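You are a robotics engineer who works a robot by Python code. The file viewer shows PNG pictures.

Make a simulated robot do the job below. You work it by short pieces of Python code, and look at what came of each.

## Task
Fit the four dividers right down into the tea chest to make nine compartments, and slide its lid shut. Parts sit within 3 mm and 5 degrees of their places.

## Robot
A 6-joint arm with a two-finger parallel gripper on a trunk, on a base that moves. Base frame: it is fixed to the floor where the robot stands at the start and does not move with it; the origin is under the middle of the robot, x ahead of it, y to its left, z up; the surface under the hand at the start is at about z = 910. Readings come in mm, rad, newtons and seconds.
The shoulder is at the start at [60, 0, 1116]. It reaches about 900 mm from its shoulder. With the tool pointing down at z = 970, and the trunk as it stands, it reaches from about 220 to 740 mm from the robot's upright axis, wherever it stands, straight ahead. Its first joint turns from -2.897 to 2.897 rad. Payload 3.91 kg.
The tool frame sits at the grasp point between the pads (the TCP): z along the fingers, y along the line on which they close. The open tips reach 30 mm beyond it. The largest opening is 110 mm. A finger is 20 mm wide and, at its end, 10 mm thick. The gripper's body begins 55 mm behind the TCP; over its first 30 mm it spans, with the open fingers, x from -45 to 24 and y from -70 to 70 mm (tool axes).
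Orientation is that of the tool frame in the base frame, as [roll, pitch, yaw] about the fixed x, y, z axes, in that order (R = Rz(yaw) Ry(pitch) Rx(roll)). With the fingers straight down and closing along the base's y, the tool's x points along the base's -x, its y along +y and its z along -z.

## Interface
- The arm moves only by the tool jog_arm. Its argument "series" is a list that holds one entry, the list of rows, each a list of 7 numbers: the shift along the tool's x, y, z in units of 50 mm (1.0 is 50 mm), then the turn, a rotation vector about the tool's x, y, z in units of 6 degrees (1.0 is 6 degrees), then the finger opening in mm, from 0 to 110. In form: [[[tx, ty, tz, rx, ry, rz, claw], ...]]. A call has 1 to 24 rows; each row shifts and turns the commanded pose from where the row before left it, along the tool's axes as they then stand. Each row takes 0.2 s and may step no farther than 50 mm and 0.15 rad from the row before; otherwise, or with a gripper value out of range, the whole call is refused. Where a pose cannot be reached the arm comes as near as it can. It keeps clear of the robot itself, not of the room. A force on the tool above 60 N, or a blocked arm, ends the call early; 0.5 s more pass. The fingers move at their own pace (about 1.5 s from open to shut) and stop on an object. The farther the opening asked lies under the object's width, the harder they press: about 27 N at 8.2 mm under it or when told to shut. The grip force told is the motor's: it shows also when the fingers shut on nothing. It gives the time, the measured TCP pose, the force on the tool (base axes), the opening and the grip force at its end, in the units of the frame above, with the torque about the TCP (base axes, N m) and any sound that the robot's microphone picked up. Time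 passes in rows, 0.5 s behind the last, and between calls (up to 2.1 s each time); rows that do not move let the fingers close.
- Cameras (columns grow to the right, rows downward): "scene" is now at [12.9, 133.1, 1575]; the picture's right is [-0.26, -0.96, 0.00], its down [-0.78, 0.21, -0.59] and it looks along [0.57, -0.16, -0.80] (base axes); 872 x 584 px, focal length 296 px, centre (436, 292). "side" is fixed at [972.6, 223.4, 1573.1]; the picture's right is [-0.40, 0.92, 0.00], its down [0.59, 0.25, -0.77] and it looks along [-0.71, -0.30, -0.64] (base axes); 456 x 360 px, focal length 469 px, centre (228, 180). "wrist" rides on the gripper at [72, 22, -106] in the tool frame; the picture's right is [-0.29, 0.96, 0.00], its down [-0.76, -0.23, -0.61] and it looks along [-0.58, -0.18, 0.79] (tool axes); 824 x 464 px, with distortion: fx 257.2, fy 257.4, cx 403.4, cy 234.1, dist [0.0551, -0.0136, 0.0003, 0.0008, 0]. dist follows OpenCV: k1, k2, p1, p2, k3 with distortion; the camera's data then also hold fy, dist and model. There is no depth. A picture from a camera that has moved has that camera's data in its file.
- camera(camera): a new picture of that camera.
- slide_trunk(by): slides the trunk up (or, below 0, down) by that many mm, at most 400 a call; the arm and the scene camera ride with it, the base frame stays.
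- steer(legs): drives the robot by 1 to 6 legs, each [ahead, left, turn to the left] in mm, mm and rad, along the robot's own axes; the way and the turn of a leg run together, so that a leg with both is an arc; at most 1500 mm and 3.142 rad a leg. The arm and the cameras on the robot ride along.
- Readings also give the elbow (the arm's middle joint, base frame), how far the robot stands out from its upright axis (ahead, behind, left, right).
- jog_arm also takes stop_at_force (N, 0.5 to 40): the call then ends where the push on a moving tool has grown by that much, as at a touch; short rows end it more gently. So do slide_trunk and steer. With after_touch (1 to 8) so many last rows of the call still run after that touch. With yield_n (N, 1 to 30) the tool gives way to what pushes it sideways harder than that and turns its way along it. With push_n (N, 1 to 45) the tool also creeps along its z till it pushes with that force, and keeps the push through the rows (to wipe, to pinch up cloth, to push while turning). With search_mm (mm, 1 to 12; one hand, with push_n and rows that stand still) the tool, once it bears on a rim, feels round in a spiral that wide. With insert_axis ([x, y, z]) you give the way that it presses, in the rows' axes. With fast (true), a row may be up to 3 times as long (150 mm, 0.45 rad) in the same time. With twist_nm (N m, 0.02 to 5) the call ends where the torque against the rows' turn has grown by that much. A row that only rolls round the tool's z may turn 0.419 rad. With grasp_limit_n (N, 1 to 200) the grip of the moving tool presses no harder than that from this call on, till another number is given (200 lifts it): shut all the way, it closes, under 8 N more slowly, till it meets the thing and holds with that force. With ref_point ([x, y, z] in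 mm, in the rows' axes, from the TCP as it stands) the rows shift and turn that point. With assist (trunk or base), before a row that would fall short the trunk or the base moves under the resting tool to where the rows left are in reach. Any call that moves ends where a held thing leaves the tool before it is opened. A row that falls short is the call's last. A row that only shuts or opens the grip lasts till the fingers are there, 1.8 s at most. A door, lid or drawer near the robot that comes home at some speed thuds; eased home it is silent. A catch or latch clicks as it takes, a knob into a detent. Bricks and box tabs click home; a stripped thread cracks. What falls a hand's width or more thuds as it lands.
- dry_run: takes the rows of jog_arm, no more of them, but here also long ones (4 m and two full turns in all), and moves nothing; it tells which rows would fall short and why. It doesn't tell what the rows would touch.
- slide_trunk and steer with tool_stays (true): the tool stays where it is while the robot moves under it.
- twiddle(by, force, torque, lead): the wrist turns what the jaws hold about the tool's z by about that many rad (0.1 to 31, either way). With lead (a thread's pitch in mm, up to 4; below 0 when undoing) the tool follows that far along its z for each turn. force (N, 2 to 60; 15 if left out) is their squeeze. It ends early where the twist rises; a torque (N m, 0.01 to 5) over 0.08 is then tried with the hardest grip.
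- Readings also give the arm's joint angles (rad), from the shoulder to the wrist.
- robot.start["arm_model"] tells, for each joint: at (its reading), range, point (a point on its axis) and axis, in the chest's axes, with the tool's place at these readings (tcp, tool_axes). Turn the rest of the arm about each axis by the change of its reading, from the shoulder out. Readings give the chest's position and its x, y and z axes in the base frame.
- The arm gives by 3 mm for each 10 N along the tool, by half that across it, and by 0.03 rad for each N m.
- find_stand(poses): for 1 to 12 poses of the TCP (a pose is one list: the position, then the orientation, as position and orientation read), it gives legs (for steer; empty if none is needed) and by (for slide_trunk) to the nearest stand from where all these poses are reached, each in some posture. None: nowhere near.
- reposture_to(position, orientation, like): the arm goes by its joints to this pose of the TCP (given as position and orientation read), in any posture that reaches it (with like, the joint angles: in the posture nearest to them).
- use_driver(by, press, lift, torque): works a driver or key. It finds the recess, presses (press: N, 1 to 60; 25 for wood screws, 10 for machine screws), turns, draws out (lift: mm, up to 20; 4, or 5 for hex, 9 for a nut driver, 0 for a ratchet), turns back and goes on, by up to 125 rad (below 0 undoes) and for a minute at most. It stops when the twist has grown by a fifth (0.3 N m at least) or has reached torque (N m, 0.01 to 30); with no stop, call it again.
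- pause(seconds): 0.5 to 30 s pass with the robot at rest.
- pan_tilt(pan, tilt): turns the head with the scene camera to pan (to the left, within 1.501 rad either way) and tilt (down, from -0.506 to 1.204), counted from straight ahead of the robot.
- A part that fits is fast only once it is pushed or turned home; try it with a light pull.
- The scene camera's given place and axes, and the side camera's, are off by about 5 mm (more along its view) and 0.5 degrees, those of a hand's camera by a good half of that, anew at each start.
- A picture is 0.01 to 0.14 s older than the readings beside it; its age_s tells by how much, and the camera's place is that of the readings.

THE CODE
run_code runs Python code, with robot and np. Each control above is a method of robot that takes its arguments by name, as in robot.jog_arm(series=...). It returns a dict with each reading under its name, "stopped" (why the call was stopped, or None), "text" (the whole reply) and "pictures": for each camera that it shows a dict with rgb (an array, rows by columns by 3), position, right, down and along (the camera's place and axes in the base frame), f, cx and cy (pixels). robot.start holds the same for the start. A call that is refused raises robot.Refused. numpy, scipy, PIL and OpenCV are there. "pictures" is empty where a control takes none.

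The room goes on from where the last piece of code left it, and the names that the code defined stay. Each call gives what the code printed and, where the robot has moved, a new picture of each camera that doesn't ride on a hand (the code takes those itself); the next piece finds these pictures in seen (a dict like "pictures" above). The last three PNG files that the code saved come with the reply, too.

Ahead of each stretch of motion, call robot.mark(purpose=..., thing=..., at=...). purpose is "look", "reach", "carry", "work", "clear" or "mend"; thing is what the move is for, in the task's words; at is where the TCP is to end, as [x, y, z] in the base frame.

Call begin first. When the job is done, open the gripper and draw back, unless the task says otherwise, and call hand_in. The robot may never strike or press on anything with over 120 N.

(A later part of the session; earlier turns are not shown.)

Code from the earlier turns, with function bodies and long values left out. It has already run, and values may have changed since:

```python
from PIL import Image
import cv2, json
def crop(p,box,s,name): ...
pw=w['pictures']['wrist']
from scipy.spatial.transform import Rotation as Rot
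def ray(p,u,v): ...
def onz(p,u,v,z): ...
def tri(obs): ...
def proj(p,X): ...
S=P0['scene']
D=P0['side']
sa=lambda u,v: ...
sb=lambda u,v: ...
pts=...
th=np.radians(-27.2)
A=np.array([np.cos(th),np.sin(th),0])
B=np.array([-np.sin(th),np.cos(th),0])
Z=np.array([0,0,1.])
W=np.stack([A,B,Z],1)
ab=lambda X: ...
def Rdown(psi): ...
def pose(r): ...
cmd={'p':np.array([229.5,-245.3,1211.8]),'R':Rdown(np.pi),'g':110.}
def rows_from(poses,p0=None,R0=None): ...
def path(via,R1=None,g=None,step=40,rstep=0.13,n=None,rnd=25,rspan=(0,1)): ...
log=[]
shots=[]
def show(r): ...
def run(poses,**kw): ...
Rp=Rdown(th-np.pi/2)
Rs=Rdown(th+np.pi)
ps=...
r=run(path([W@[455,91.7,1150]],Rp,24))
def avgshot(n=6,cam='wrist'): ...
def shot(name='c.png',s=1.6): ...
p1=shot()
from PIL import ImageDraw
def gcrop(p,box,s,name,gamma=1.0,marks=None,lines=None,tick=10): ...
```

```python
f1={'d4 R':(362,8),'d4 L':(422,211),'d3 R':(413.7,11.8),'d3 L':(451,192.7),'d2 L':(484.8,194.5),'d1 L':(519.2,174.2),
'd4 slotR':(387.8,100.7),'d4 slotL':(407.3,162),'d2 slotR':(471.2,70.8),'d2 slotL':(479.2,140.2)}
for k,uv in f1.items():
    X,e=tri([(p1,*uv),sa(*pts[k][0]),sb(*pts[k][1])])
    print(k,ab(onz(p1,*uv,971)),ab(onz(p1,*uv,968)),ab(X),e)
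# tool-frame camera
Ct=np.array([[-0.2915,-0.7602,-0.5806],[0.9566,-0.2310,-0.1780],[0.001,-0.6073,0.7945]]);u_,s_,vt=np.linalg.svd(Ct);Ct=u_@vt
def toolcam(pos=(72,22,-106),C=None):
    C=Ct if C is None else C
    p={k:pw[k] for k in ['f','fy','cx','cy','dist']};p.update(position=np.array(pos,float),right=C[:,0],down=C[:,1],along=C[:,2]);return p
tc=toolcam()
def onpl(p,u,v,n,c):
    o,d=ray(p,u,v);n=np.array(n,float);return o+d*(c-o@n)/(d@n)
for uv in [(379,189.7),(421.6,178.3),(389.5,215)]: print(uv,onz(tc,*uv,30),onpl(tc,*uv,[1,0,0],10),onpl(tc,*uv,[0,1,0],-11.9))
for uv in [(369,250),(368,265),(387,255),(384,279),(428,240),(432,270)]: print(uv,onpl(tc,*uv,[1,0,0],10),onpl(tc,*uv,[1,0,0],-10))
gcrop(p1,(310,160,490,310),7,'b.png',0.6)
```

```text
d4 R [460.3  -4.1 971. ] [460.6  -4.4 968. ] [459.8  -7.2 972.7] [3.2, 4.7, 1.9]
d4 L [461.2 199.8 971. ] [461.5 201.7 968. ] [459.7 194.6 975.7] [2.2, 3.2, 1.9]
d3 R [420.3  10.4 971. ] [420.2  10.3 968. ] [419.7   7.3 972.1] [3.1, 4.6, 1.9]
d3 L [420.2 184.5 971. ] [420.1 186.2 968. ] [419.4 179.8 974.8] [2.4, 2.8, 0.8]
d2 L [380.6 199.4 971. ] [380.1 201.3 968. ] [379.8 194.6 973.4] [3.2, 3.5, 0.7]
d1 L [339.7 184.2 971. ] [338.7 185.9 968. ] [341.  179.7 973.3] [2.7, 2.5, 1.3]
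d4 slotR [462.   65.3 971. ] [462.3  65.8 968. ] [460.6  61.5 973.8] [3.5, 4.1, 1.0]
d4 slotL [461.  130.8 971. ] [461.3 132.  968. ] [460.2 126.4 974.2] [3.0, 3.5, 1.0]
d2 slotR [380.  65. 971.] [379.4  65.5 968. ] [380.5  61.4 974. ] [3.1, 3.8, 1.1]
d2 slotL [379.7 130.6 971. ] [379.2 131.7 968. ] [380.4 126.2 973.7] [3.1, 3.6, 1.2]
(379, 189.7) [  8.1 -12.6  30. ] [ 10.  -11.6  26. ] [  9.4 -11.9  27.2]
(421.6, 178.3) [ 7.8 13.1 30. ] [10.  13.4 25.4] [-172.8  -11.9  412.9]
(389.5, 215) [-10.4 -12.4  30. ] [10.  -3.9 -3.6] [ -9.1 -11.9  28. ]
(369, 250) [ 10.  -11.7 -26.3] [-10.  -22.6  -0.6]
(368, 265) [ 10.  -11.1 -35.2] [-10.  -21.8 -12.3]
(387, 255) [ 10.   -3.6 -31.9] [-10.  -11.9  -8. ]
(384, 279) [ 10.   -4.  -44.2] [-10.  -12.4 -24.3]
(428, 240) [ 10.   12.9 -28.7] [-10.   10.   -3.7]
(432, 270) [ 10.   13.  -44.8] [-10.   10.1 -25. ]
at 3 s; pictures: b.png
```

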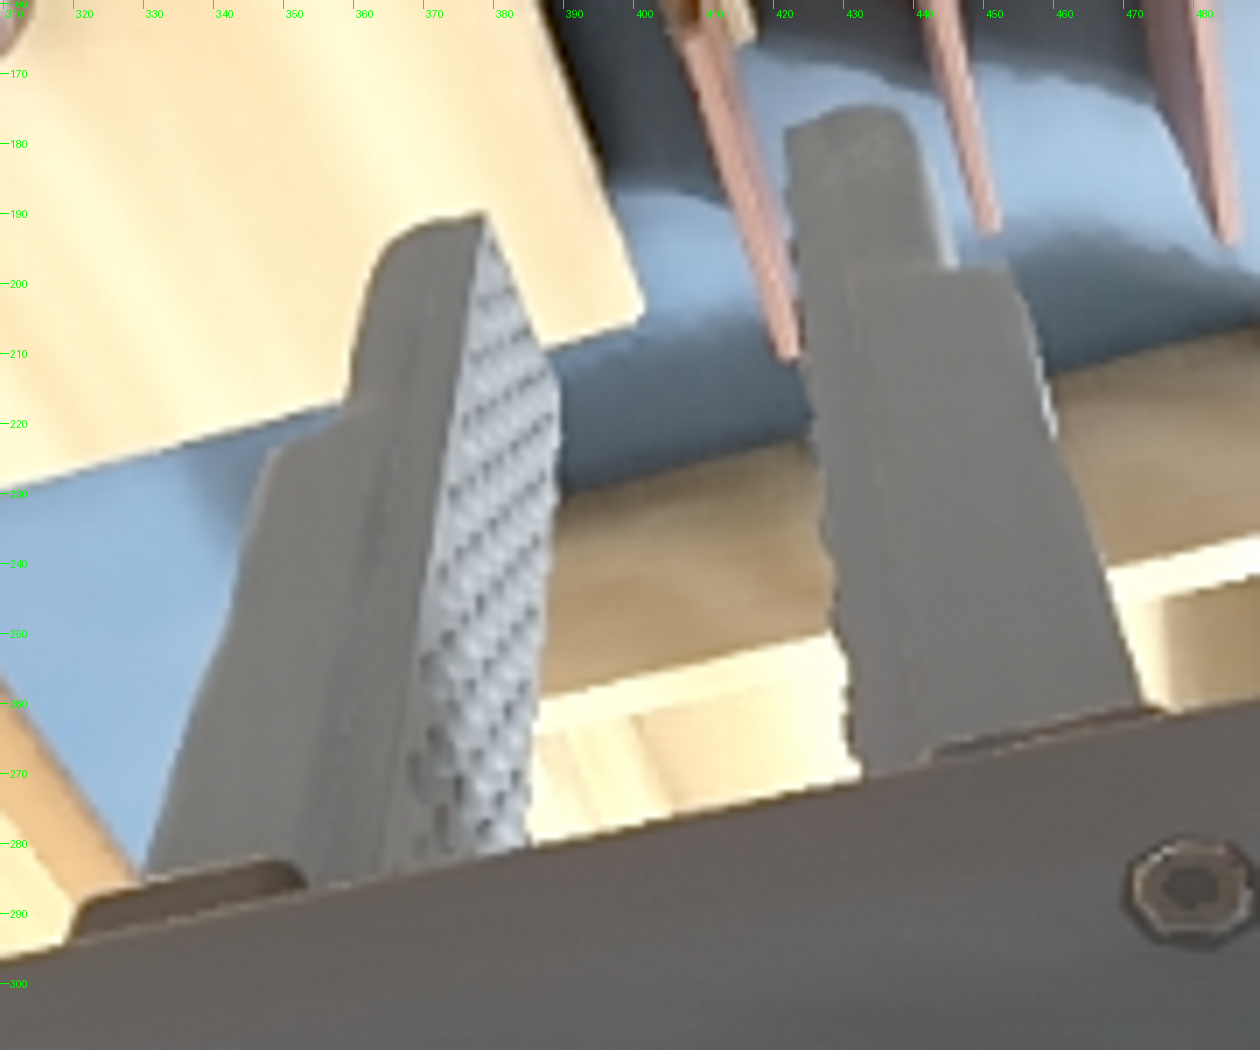

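```python
r=run(path([W@[460.5,96,1030]],Rp,24))
p2=shot()
print(ab(p2['position']))
gcrop(p2,(300,0,560,160),5,'a.png',0.7)
gcrop(p2,(320,140,580,300),5,'b.png',0.7)
```

```text
t 5.0 stopped None | ab [ 460.4   95.5 1030. ] cmd [ 460.5   96.  1030. ] rot err(deg,ab) [0.06, -0.03, -0.14] | F [0.9 0.7 0.2] T [-0.03, 0.01, 0.02] gap 23.8 0.0
[ 438.4   23.1 1135.9]
at 5 s; pictures: scene, side, c.png, a.png, b.png
```

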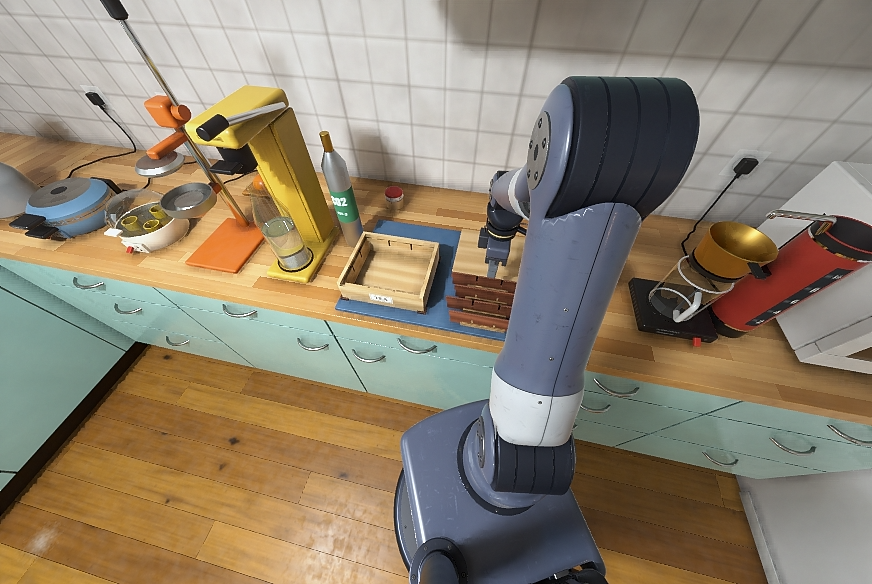

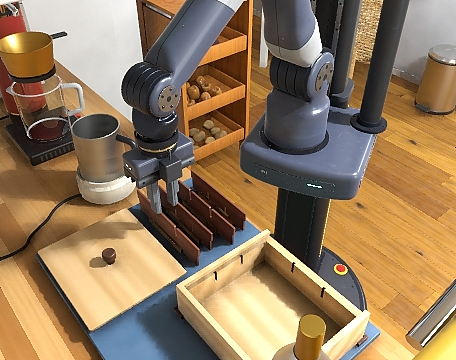

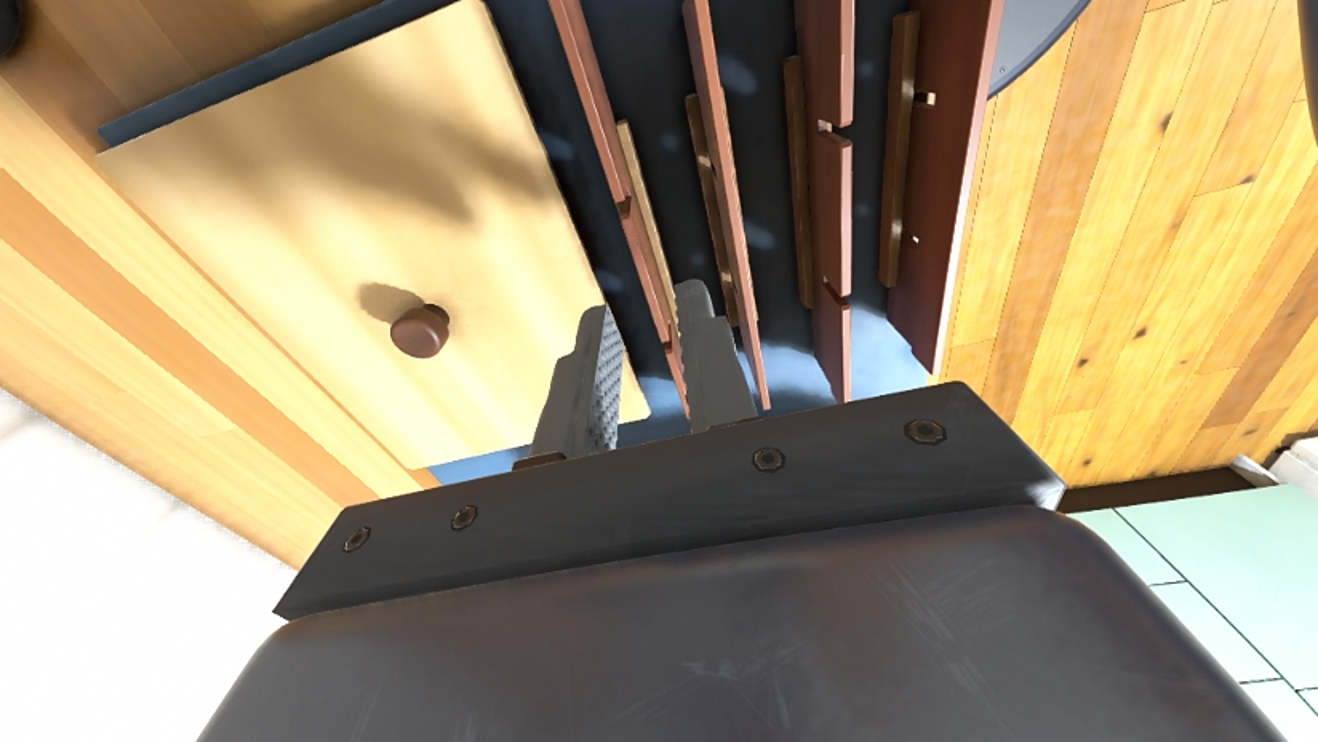

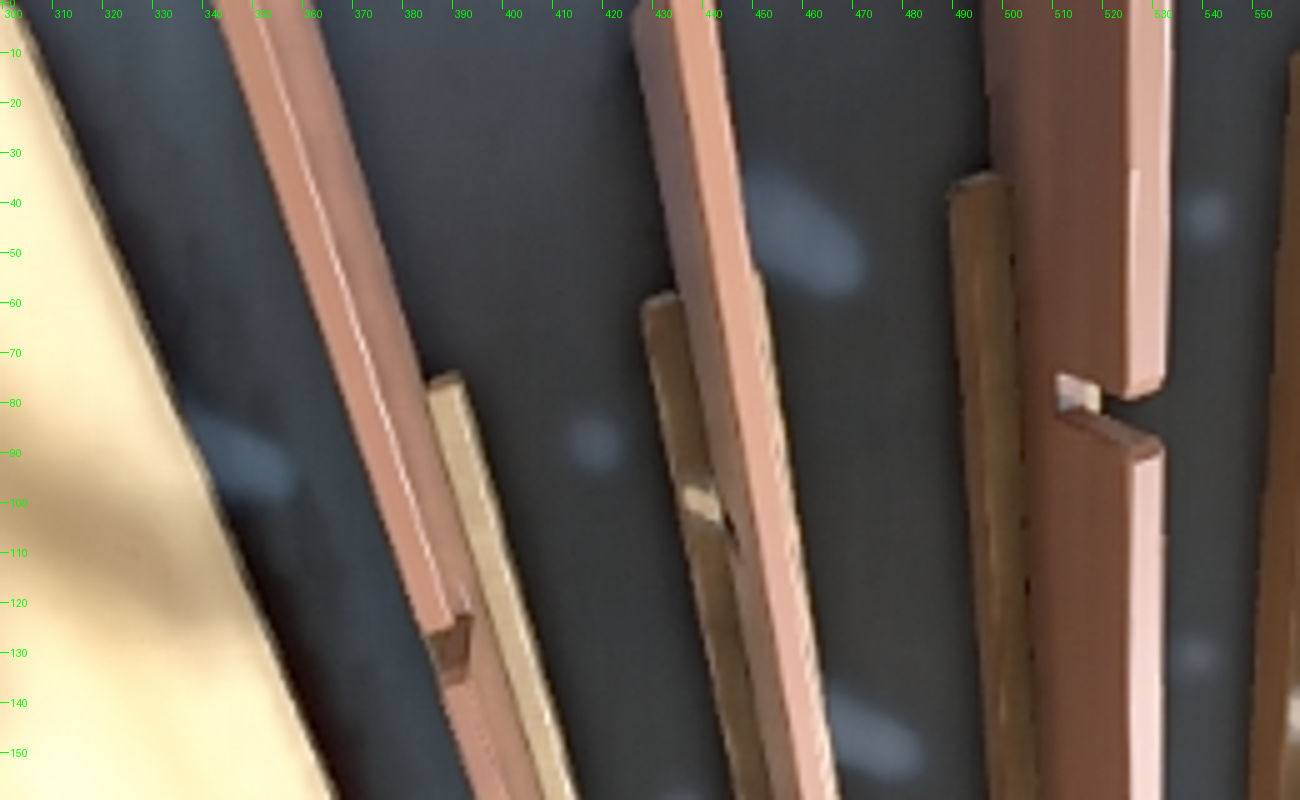

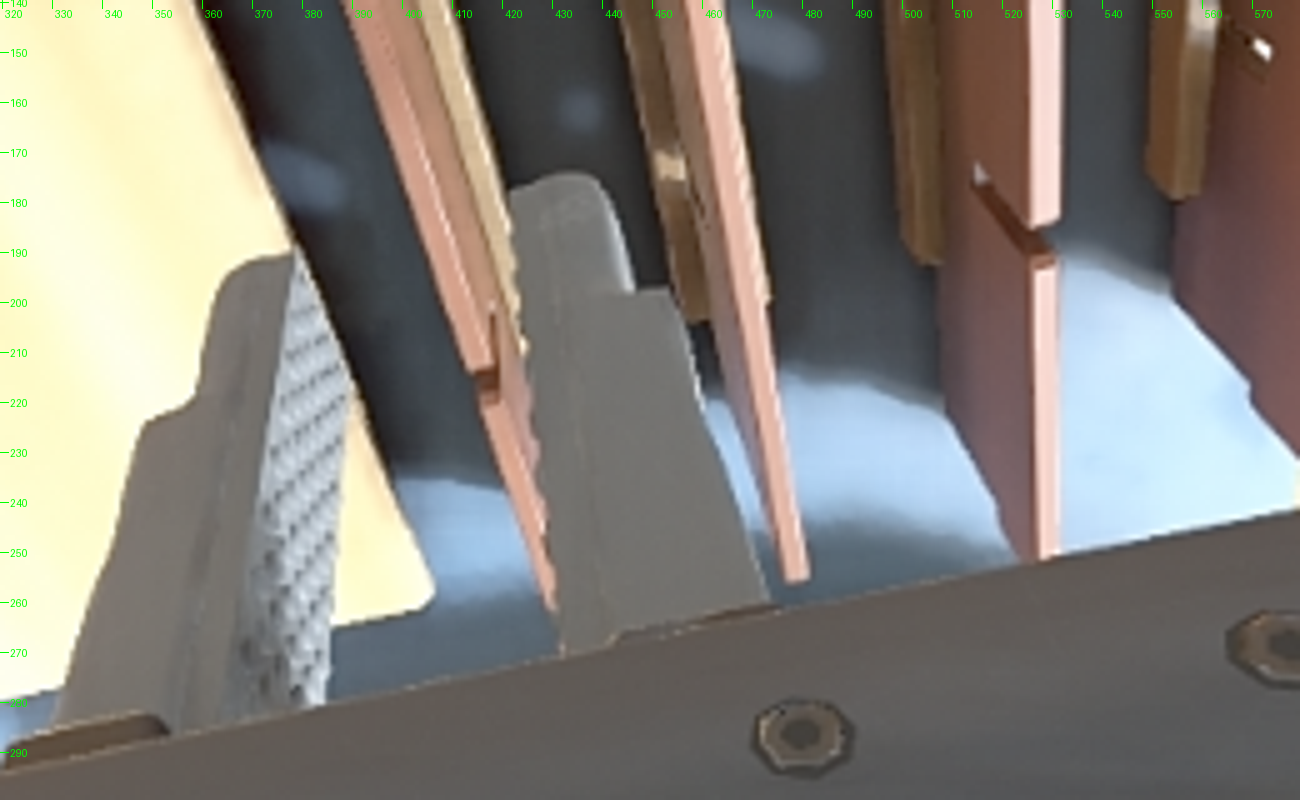

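```python
f2={'d3 L':(479,255.5),'d4 slotR':(389.2,130.5),'d4 slotL':(416.8,216.7),'d2 slotR':(528.7,84.7),'d2 slotL':(528.4,188.8)}
for k,uv in f2.items():
    X,e=tri([(p2,*uv),(p1,*f1[k])])
    print(k,ab(onz(p2,*uv,971)),ab(onz(p1,*f1[k],971)),ab(X),e)
def rectify(p,z,arng,brng,res=0.25,name=None,gamma=0.7,tick=10,lines=None,Wm=None):
    Wm=W if Wm is None else Wm
    a=np.arange(arng[1],arng[0],-res);b=np.arange(brng[1],brng[0],-res)
    BB,AA=np.meshgrid(b,a);X=np.stack([AA,BB,np.full_like(AA,z)],-1).reshape(-1,3)@Wm.T
    uv=proj(p,X).reshape(len(a),len(b),2).astype(np.float32)
    im=cv2.remap(p.get('f32',p['rgb'].astype(np.float32)),uv[...,0],uv[...,1],cv2.INTER_CUBIC).clip(0,255)
    if name:
        I=Image.fromarray((255*(im/255)**gamma).astype(np.uint8));d=ImageDraw.Draw(I)
        for t in range(-(-int(brng[0])//tick)*tick,int(brng[1]),tick):
            x=(brng[1]-t)/res;d.line([x,0,x,8],fill=(0,255,0));d.text((x+2,8),str(t),fill=(0,255,0))
        for t in range(-(-int(arng[0])//tick)*tick,int(arng[1]),tick):
            y=(arng[1]-t)/res;d.line([0,y,8,y],fill=(0,255,0));d.text((10,y-5),str(t),fill=(0,255,0))
        for L in (lines or []): d.line([((brng[1]-q[1])/res,(arng[1]-q[0])/res) for q in L],fill=(0,255,255))
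        I.save(name)
    return im,a,b
from scipy.signal import find_peaks
from scipy.ndimage import gaussian_filter1d, map_coordinates
def profile(p,X0,X1,side=(0,0,0),res=0.05,ns=9,thr=8,Wm=None):
    Wm=W if Wm is None else Wm
    X0=np.array(X0,float);X1=np.array(X1,float);L=np.linalg.norm(X1-X0);t=np.arange(0,L,res);dirn=(X1-X0)/L
    img=p.get('f32',p['rgb'].astype(np.float32));acc=0
    for s in np.linspace(-1,1,ns):
        uv=proj(p,(X0+np.outer(t,dirn)+s*np.array(side))@Wm.T)
        acc=acc+np.stack([map_coordinates(img[...,c],[uv[:,1],uv[:,0]],order=1) for c in range(3)],-1)/ns
    g=gaussian_filter1d(acc,0.3/res,axis=0,order=1)/res;m=np.linalg.norm(g,axis=1)/1.73
    k=np.argmax(abs(dirn))
    return [(round(float(X0[k]+dirn[k]*t[i]),2),int(m[i]*np.sign(g[i].sum()))) for i in find_peaks(m,height=thr,prominence=thr/2)[0]]
for p in (p1,p2):
  for a0 in (461,420,380,340):
    for b in (20,50,80,110,150):
        print(a0,b,profile(p,[a0-5,b,972],[a0+5,b,972],(0,4,0),thr=12))
rectify(p2,972,(320,480),(-10,210),0.2,'a.png');
```

```text
d3 L [420.  184.8 971. ] [420.2 184.5 971. ] [420.2 184.  971.8] [0.1, 0.1]
d4 slotR [460.7  64.9 971. ] [462.   65.3 971. ] [462.2  66.7 963.5] [0.6, 0.6]
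d4 slotL [460.7 131.  971. ] [461.  130.8 971. ] [460.8 130.6 971.5] [0.2, 0.2]
d2 slotR [379.9  64.9 971. ] [380.  65. 971.] [380.   64.9 971.4] [0.1, 0.1]
d2 slotL [379.8 130.9 971. ] [379.7 130.6 971. ] [379.9 130.4 971.6] [0.1, 0.1]
461 20 [(458.65, 30), (459.85, -14), (462.6, -59)]
461 50 [(458.45, 33), (459.7, -17), (462.55, -47)]
461 80 [(458.8, 17), (462.4, -34)]
461 110 [(458.4, 33), (462.55, -47)]
461 150 [(458.5, 17), (462.45, -56)]
420 20 [(418.4, 94), (422.1, -50), (424.1, -37)]
420 50 [(415.45, 83), (416.8, -13), (422.0, -54), (424.0, -24)]
420 80 [(415.5, 77), (416.8, -16), (418.3, 15), (421.9, -47), (423.95, -27)]
420 110 [(415.5, 77), (421.85, -38)]
420 150 [(418.35, 70), (421.85, -44)]
380 20 [(378.15, 82), (382.0, -61)]
380 50 [(378.1, 106), (379.35, -20), (382.0, -71)]
380 80 [(378.3, 84), (381.9, -65)]
380 110 [(378.0, 107), (379.45, -14), (381.9, -80)]
380 150 [(378.55, 17), (381.75, -64)]
340 20 []
340 50 [(338.3, -22), (341.65, -89)]
340 80 [(337.95, 20), (341.45, -97)]
340 110 [(338.3, 25), (341.25, -100)]
340 150 [(338.0, 22), (341.15, -103)]
461 20 [(458.9, 55), (459.8, -33), (462.85, -91)]
461 50 [(458.75, 62), (459.7, -36), (462.85, -90)]
461 80 [(458.75, 19), (462.75, -71)]
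461 110 [(458.6, 51), (459.65, -23), (462.7, -91)]
461 150 [(458.2, 49), (459.5, -15), (462.35, -53)]
420 20 [(418.65, 115), (420.7, 22), (422.3, -79)]
420 50 [(417.8, 150), (419.4, -16), (422.2, -88)]
420 80 [(417.75, 135), (419.45, -23), (422.05, -93)]
420 110 [(417.65, 142), (419.3, -32), (422.0, -93), (424.4, -22)]
420 150 [(418.25, 38), (419.15, -40), (421.75, -72), (424.6, 18)]
380 20 []
380 50 [(378.2, 156), (382.05, -131)]
380 80 [(378.4, 139), (381.8, -130)]
380 110 [(378.2, 162), (381.85, -146)]
380 150 [(378.05, -25), (381.6, -142)]
340 20 []
340 50 [(338.0, 27), (341.45, -128)]
340 80 [(335.45, 32), (338.4, 34), (341.3, -165)]
340 110 [(335.5, 21), (338.25, 51), (341.2, -179)]
340 150 [(335.45, 17), (337.95, 52), (341.15, -166)]
at 5 s; pictures: a.png
```

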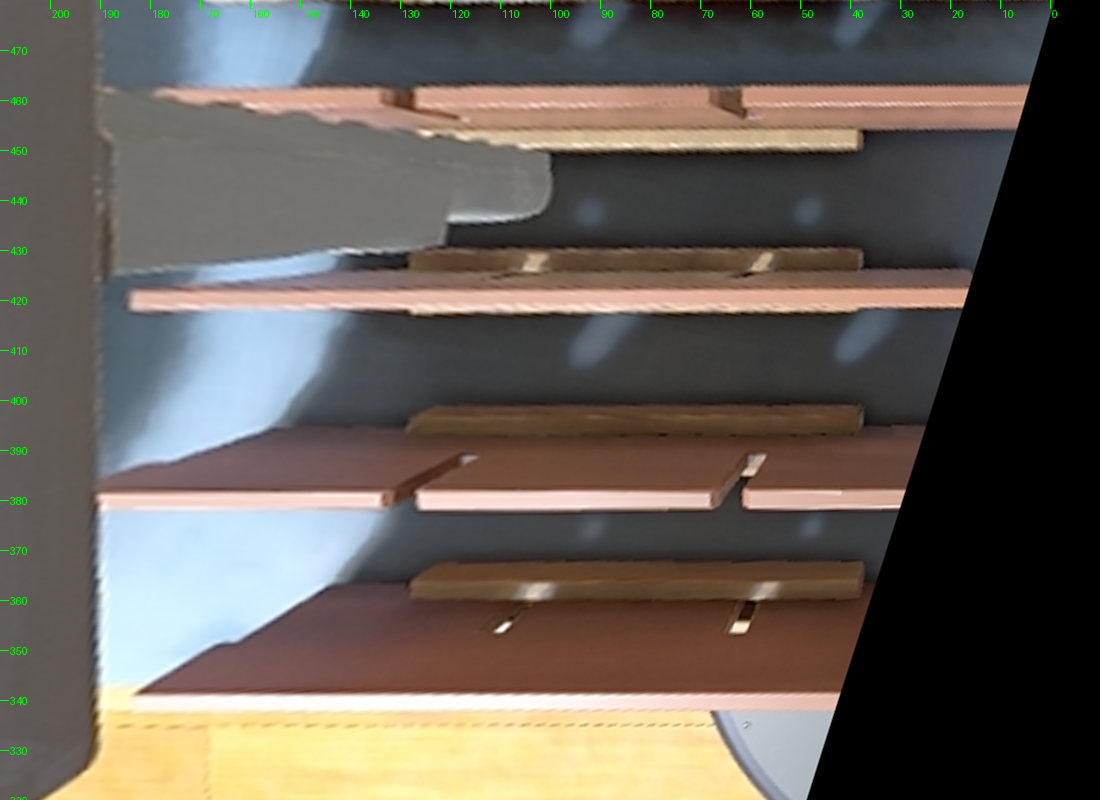

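```python
ps=path([W@[460.6,96.5,975]],Rp,24,step=20)
ps+=[(ps[-1][0],Rp,0)]
r=run(ps)
p3=shot()
print(ab(p3['position']))
gcrop(p3,(280,0,560,300),3.5,'a.png',0.7)
```

```text
t 6.9 stopped None | ab [460.1  96.2 975.5] cmd [460.6  96.5 975. ] rot err(deg,ab) [-0.06, 0.03, -0.14] | F [-0.1 -0.6 -0.1] T [0.04, 0.02, 0.03] gap 3.3 27.1
[ 438.1   23.1 1082.3]
at 7 s; pictures: scene, side, c.png, a.png
```

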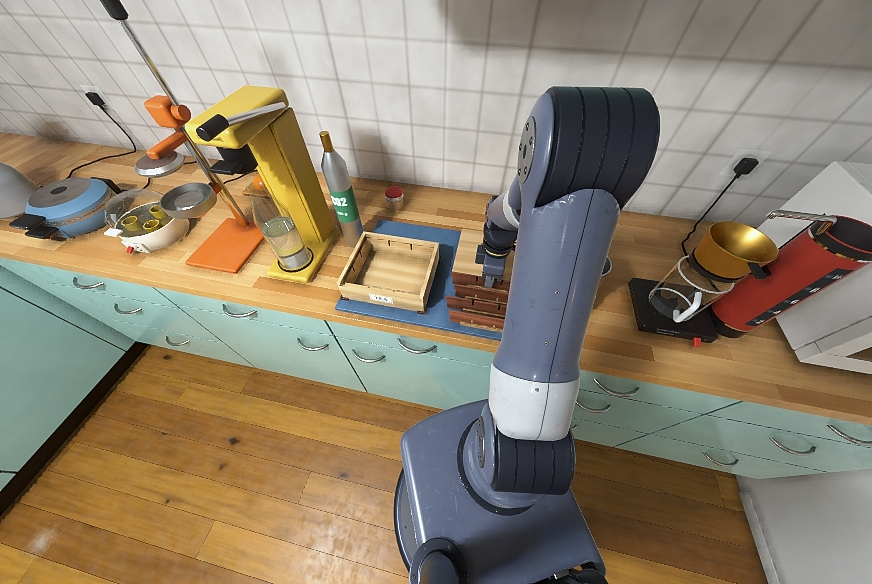

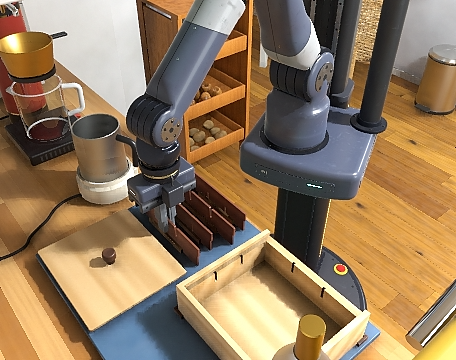

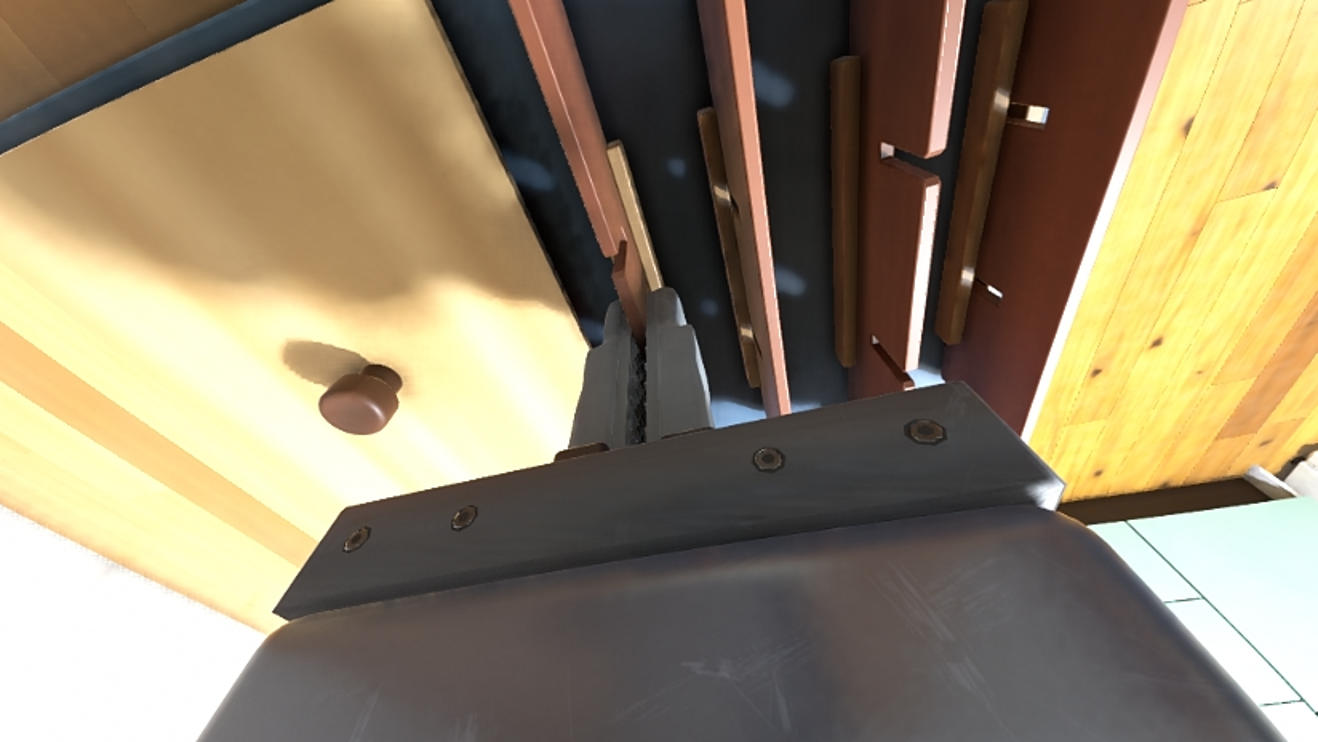

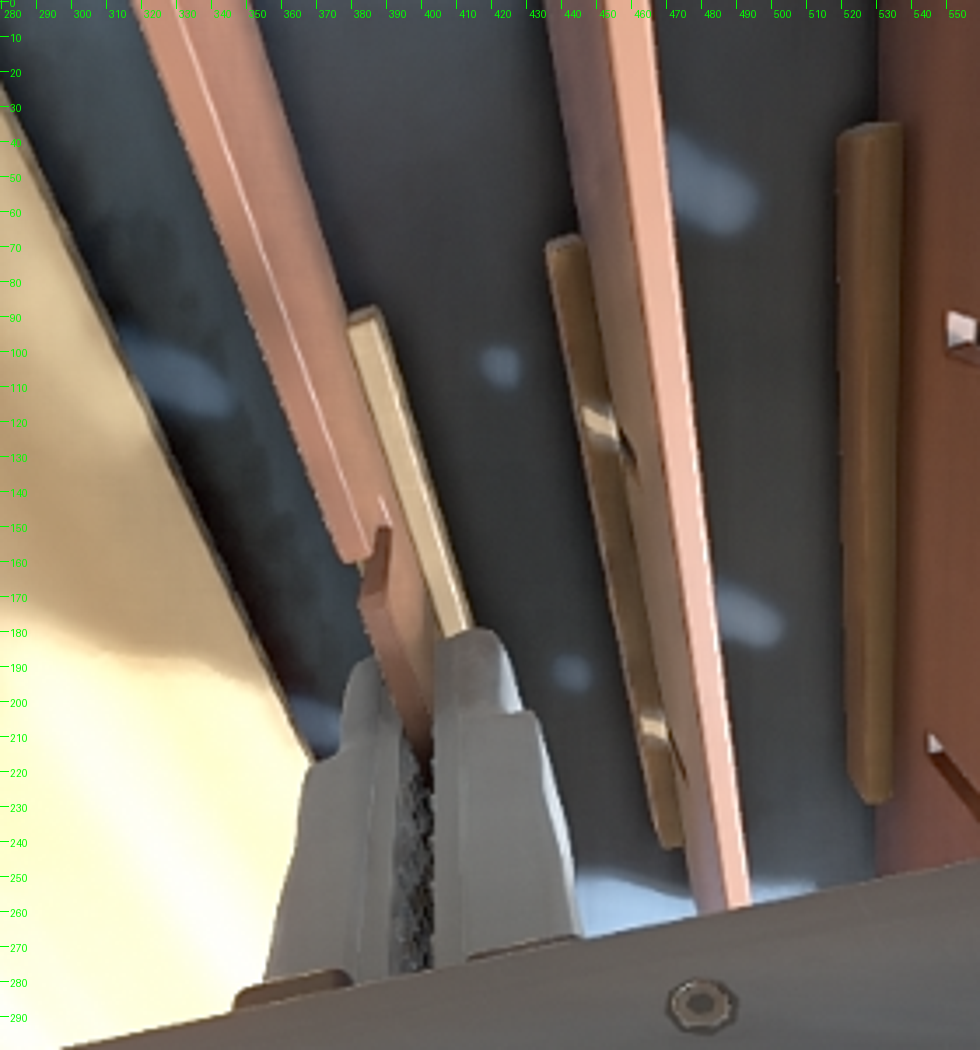

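```python
robot.mark(purpose='carry',thing='first long divider',at=(W@[472,359,981]).tolist())
r=run(path([W@[460.6,96.5,1085],W@[471,340,1100]],Rp,0,step=35,rnd=35))
p4=shot()
print(ab(p4['position']))
rectify(p4,978,(335,555),(230,480),0.22,'a.png',1.3);
```

```text
t 10.4 stopped None | ab [ 471.   339.7 1099.6] cmd [ 471.  340. 1100.] rot err(deg,ab) [-0.06, -0.03, -0.14] | F [-0.2  0.4 -0.2] T [-0.01, -0.03, -0.03] gap 3.3 26.7
[ 449.5  267.  1206.8]
at 10 s; pictures: scene, side, c.png, a.png
```

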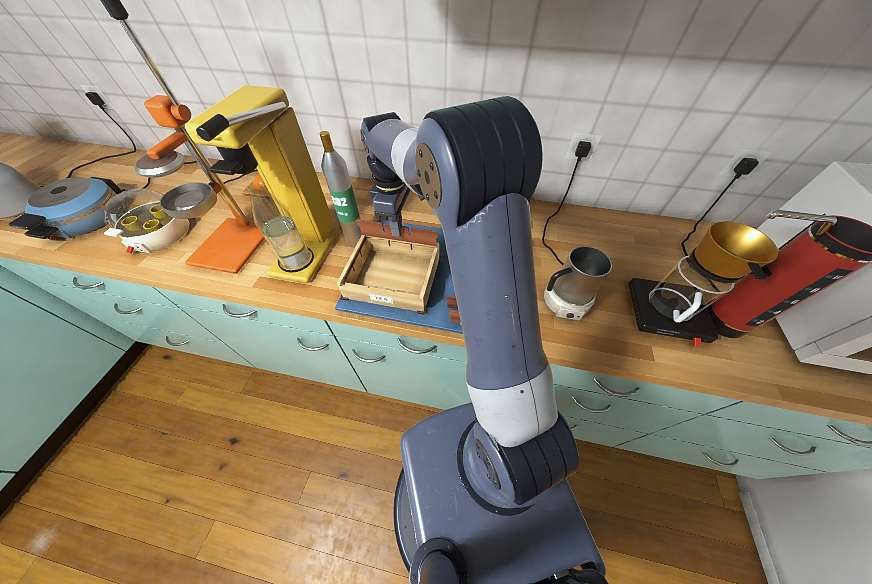

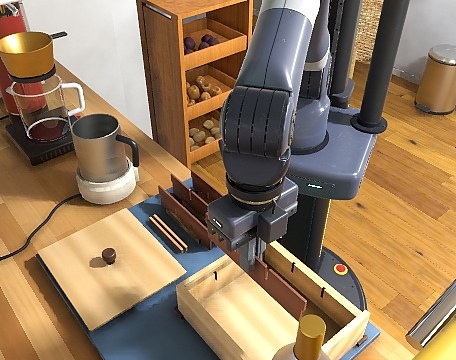

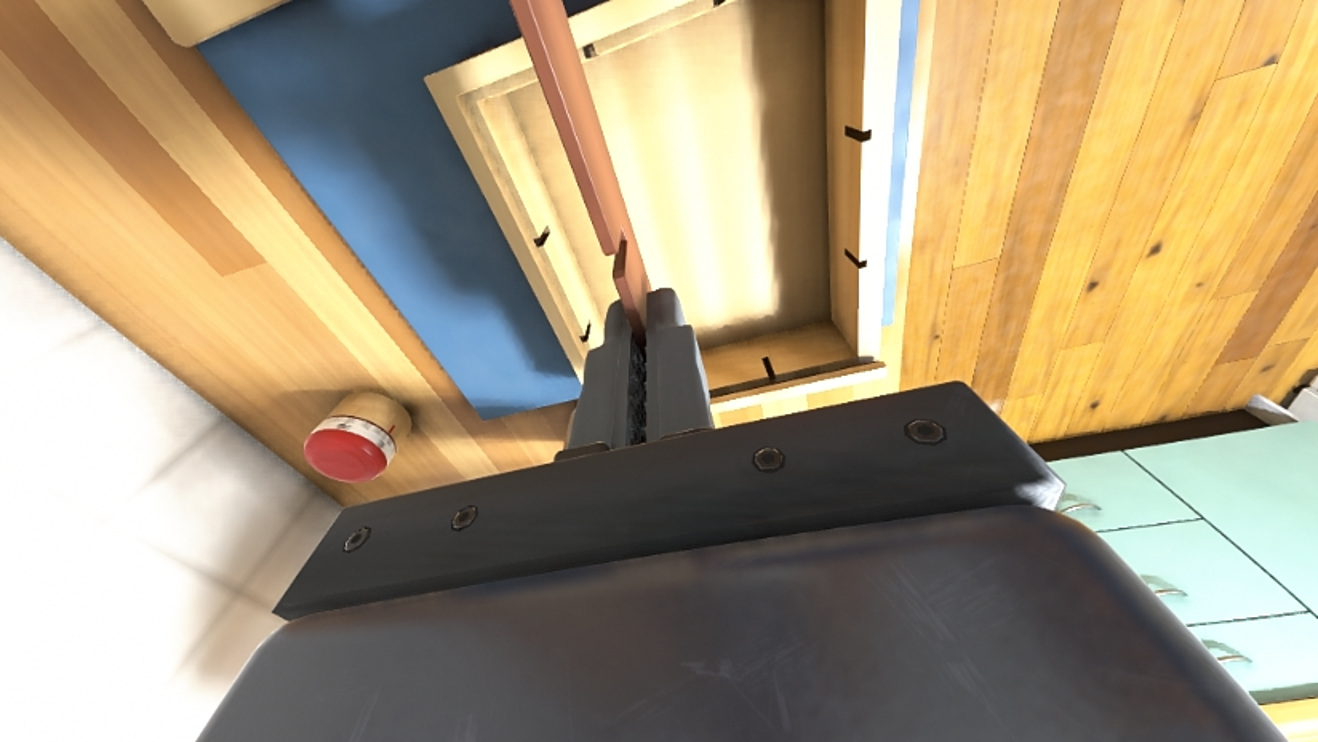

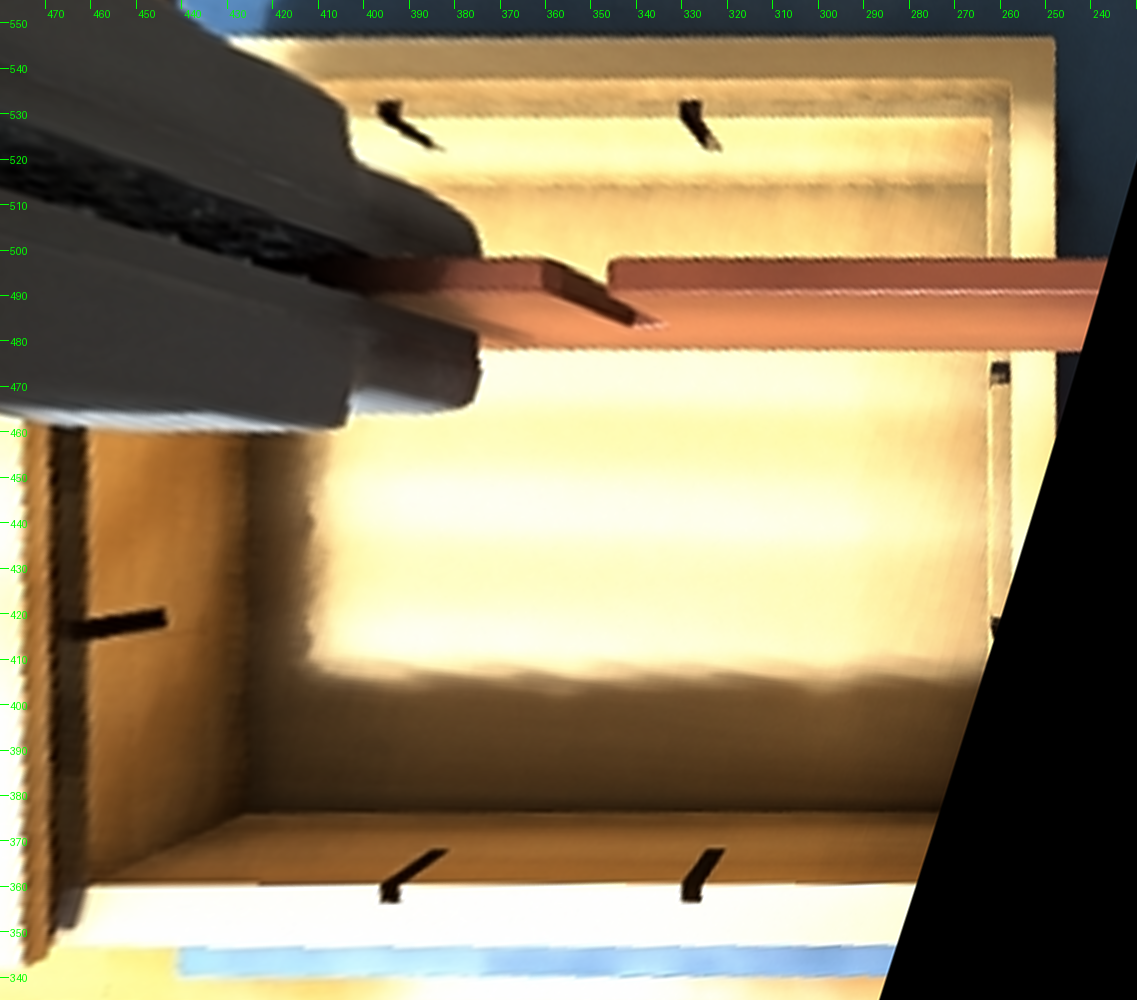

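```python
p=p4;z=978
print('front inner'); 
for b in (290,310,350,375,420,450): print(b,profile(p,[345,b,z],[380,b,z],(0,6,0),thr=8))
print('back inner')
for b in (275,300,350,375,405): print(b,profile(p,[510,b,z],[552,b,z],(0,6,0),thr=8))
print('right')
for a in (440,462,510,522): print(a,profile(p,[a,245,z],[a,270,z],(5,0,0),thr=6))
print('left')
for a in (370,395,435,450): print(a,profile(p,[a,420,z],[a,485,z],(5,0,0),thr=6))
print('notch front',profile(p,[358.5,320,z],[358.5,405,z],(1,0,0),thr=20))
print('notch back',profile(p,[531,320,z],[531,402,z],(1,0,0),thr=20))
print('notch right',profile(p,[466,260,z],[478,260,z],(0,1,0),thr=20),profile(p,[473,252,z],[473,268,z],(1,0,0),thr=15))
print('notch left',profile(p,[408,459,z],[425,459,z],(0,1,0),thr=10))
for b in (328,394.4):print('notch depth',profile(p,[352,b,z],[360,b,z],(0,1,0),thr=20),profile(p,[529,b,z],[538,b,z],(0,1,0),thr=20))
I3=np.eye(3)
for q in (p3,p4):
    t=dict(tc);t['f32']=q['f32'];t['rgb']=q['rgb']
    for x in (80,70,55,42,24): print('held',x,profile(t,[x,-5,3],[x,12,3],(3,0,0),thr=12,Wm=I3))
    print(profile(t,[24,0,3],[42,0,3],(0,1,0),thr=8,Wm=I3))
gcrop(p4,(255,0,405,90),9,'a.png',1.8)
gcrop(p4,(430,180,580,270),9,'b.png',0.8)
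gcrop(p4,(500,60,580,120),12,'c.png',0.8)
```

```text
front inner
290 [(347.15, 60), (360.6, -143), (373.55, -11), (376.4, -28)]
310 [(347.0, 45), (360.65, -104), (373.15, -10), (376.3, -35)]
350 [(346.7, 33), (360.7, -131), (372.95, -12), (376.25, -28)]
375 [(346.85, 23), (360.7, -89), (372.25, -11), (376.35, -22)]
420 [(346.8, 28), (360.2, -125), (372.05, -9), (375.95, -30)]
450 [(346.55, 21), (360.55, -87)]
back inner
275 [(514.85, 18), (516.85, 13), (527.25, 8), (529.3, -45), (533.0, -8), (536.0, 8), (537.8, -33), (546.95, -60)]
300 [(514.65, 19), (516.9, 12), (529.35, -46), (533.15, 12), (536.0, 8), (537.7, -48), (546.85, -60)]
350 [(514.65, 16), (516.95, 12), (529.25, -37), (535.75, 8), (537.65, -38), (546.95, -58)]
375 [(514.45, 16), (516.85, 11), (529.25, -36), (537.6, -34), (546.85, -62)]
405 [(519.65, 17), (529.15, -8), (533.65, 18), (537.5, -21), (546.75, -59)]
right
440 [(253.9, 72), (257.55, -36), (261.45, 7), (262.75, -17)]
462 [(247.9, 171), (257.6, -58), (261.75, 32), (262.85, -39)]
510 [(247.9, 175), (257.7, -62), (259.05, 9), (261.85, 23), (263.0, -60)]
522 [(247.95, 167), (257.8, -57), (259.95, 7), (261.75, 18), (262.75, -15)]
left
370 [(460.85, -14), (467.05, -7), (469.15, 49), (475.05, 70), (484.4, -14)]
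395 [(460.85, -37), (469.15, 50), (475.05, 55), (484.35, -12)]
435 [(426.4, 9), (431.5, 8), (460.9, -43), (469.25, 48), (475.0, 48), (484.4, -19)]
450 [(426.3, 11), (431.15, 7), (460.85, -51), (466.9, -9), (469.15, 61), (475.2, 53), (484.35, -18)]
notch front [(325.85, -191), (330.1, 171), (392.15, -145), (396.2, 136)]
notch back [(325.85, -100), (330.45, 115), (391.95, -81), (397.0, 90)]
notch right [(470.6, -93), (471.75, 20), (472.95, -53), (475.4, 131), (477.55, -29)] [(257.8, -171), (259.0, 28), (260.35, 16), (262.2, 114)]
notch left [(414.65, -86), (419.05, 105)]
notch depth [(356.5, -164)] [(532.95, 119), (537.45, -36)]
notch depth [(356.4, -158)] [(532.9, 97), (537.4, -25)]
held 80 [(-1.4, 96), (1.75, 41), (2.5, -57), (8.5, -72)]
held 70 [(-1.45, 81), (1.75, 48), (2.5, -56), (8.45, -65)]
held 55 [(-1.55, 81), (1.75, 56), (2.5, -56), (7.2, -23), (8.05, 74), (10.35, 21), (11.25, -101)]
held 42 [(-1.65, 80), (1.7, 37), (2.5, -27), (5.25, 12), (6.05, -23), (7.15, -23), (8.05, 78), (10.3, 31), (11.2, -128)]
held 24 [(-1.65, 44), (2.25, 18), (5.85, -18), (8.0, 94), (10.35, 43), (11.25, -111)]
[(29.35, -26), (34.05, 65)]
held 80 [(-1.3, -79), (1.95, 58), (2.65, -29), (4.1, 14), (8.4, 34)]
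held 70 [(-1.35, -101), (1.9, 67), (2.65, -29), (8.5, 68)]
held 55 [(-1.35, -137), (1.95, 59), (8.4, 93)]
held 42 [(-1.4, -124), (1.95, 42), (4.05, 12), (5.5, 13), (8.3, 90)]
held 24 [(-1.5, -121), (2.15, 39), (5.7, -17), (8.2, 96)]
[(27.5, -44), (30.8, 40), (32.55, 40), (34.4, -138), (35.35, 16)]
at 10 s; pictures: a.png, b.png, c.png
```

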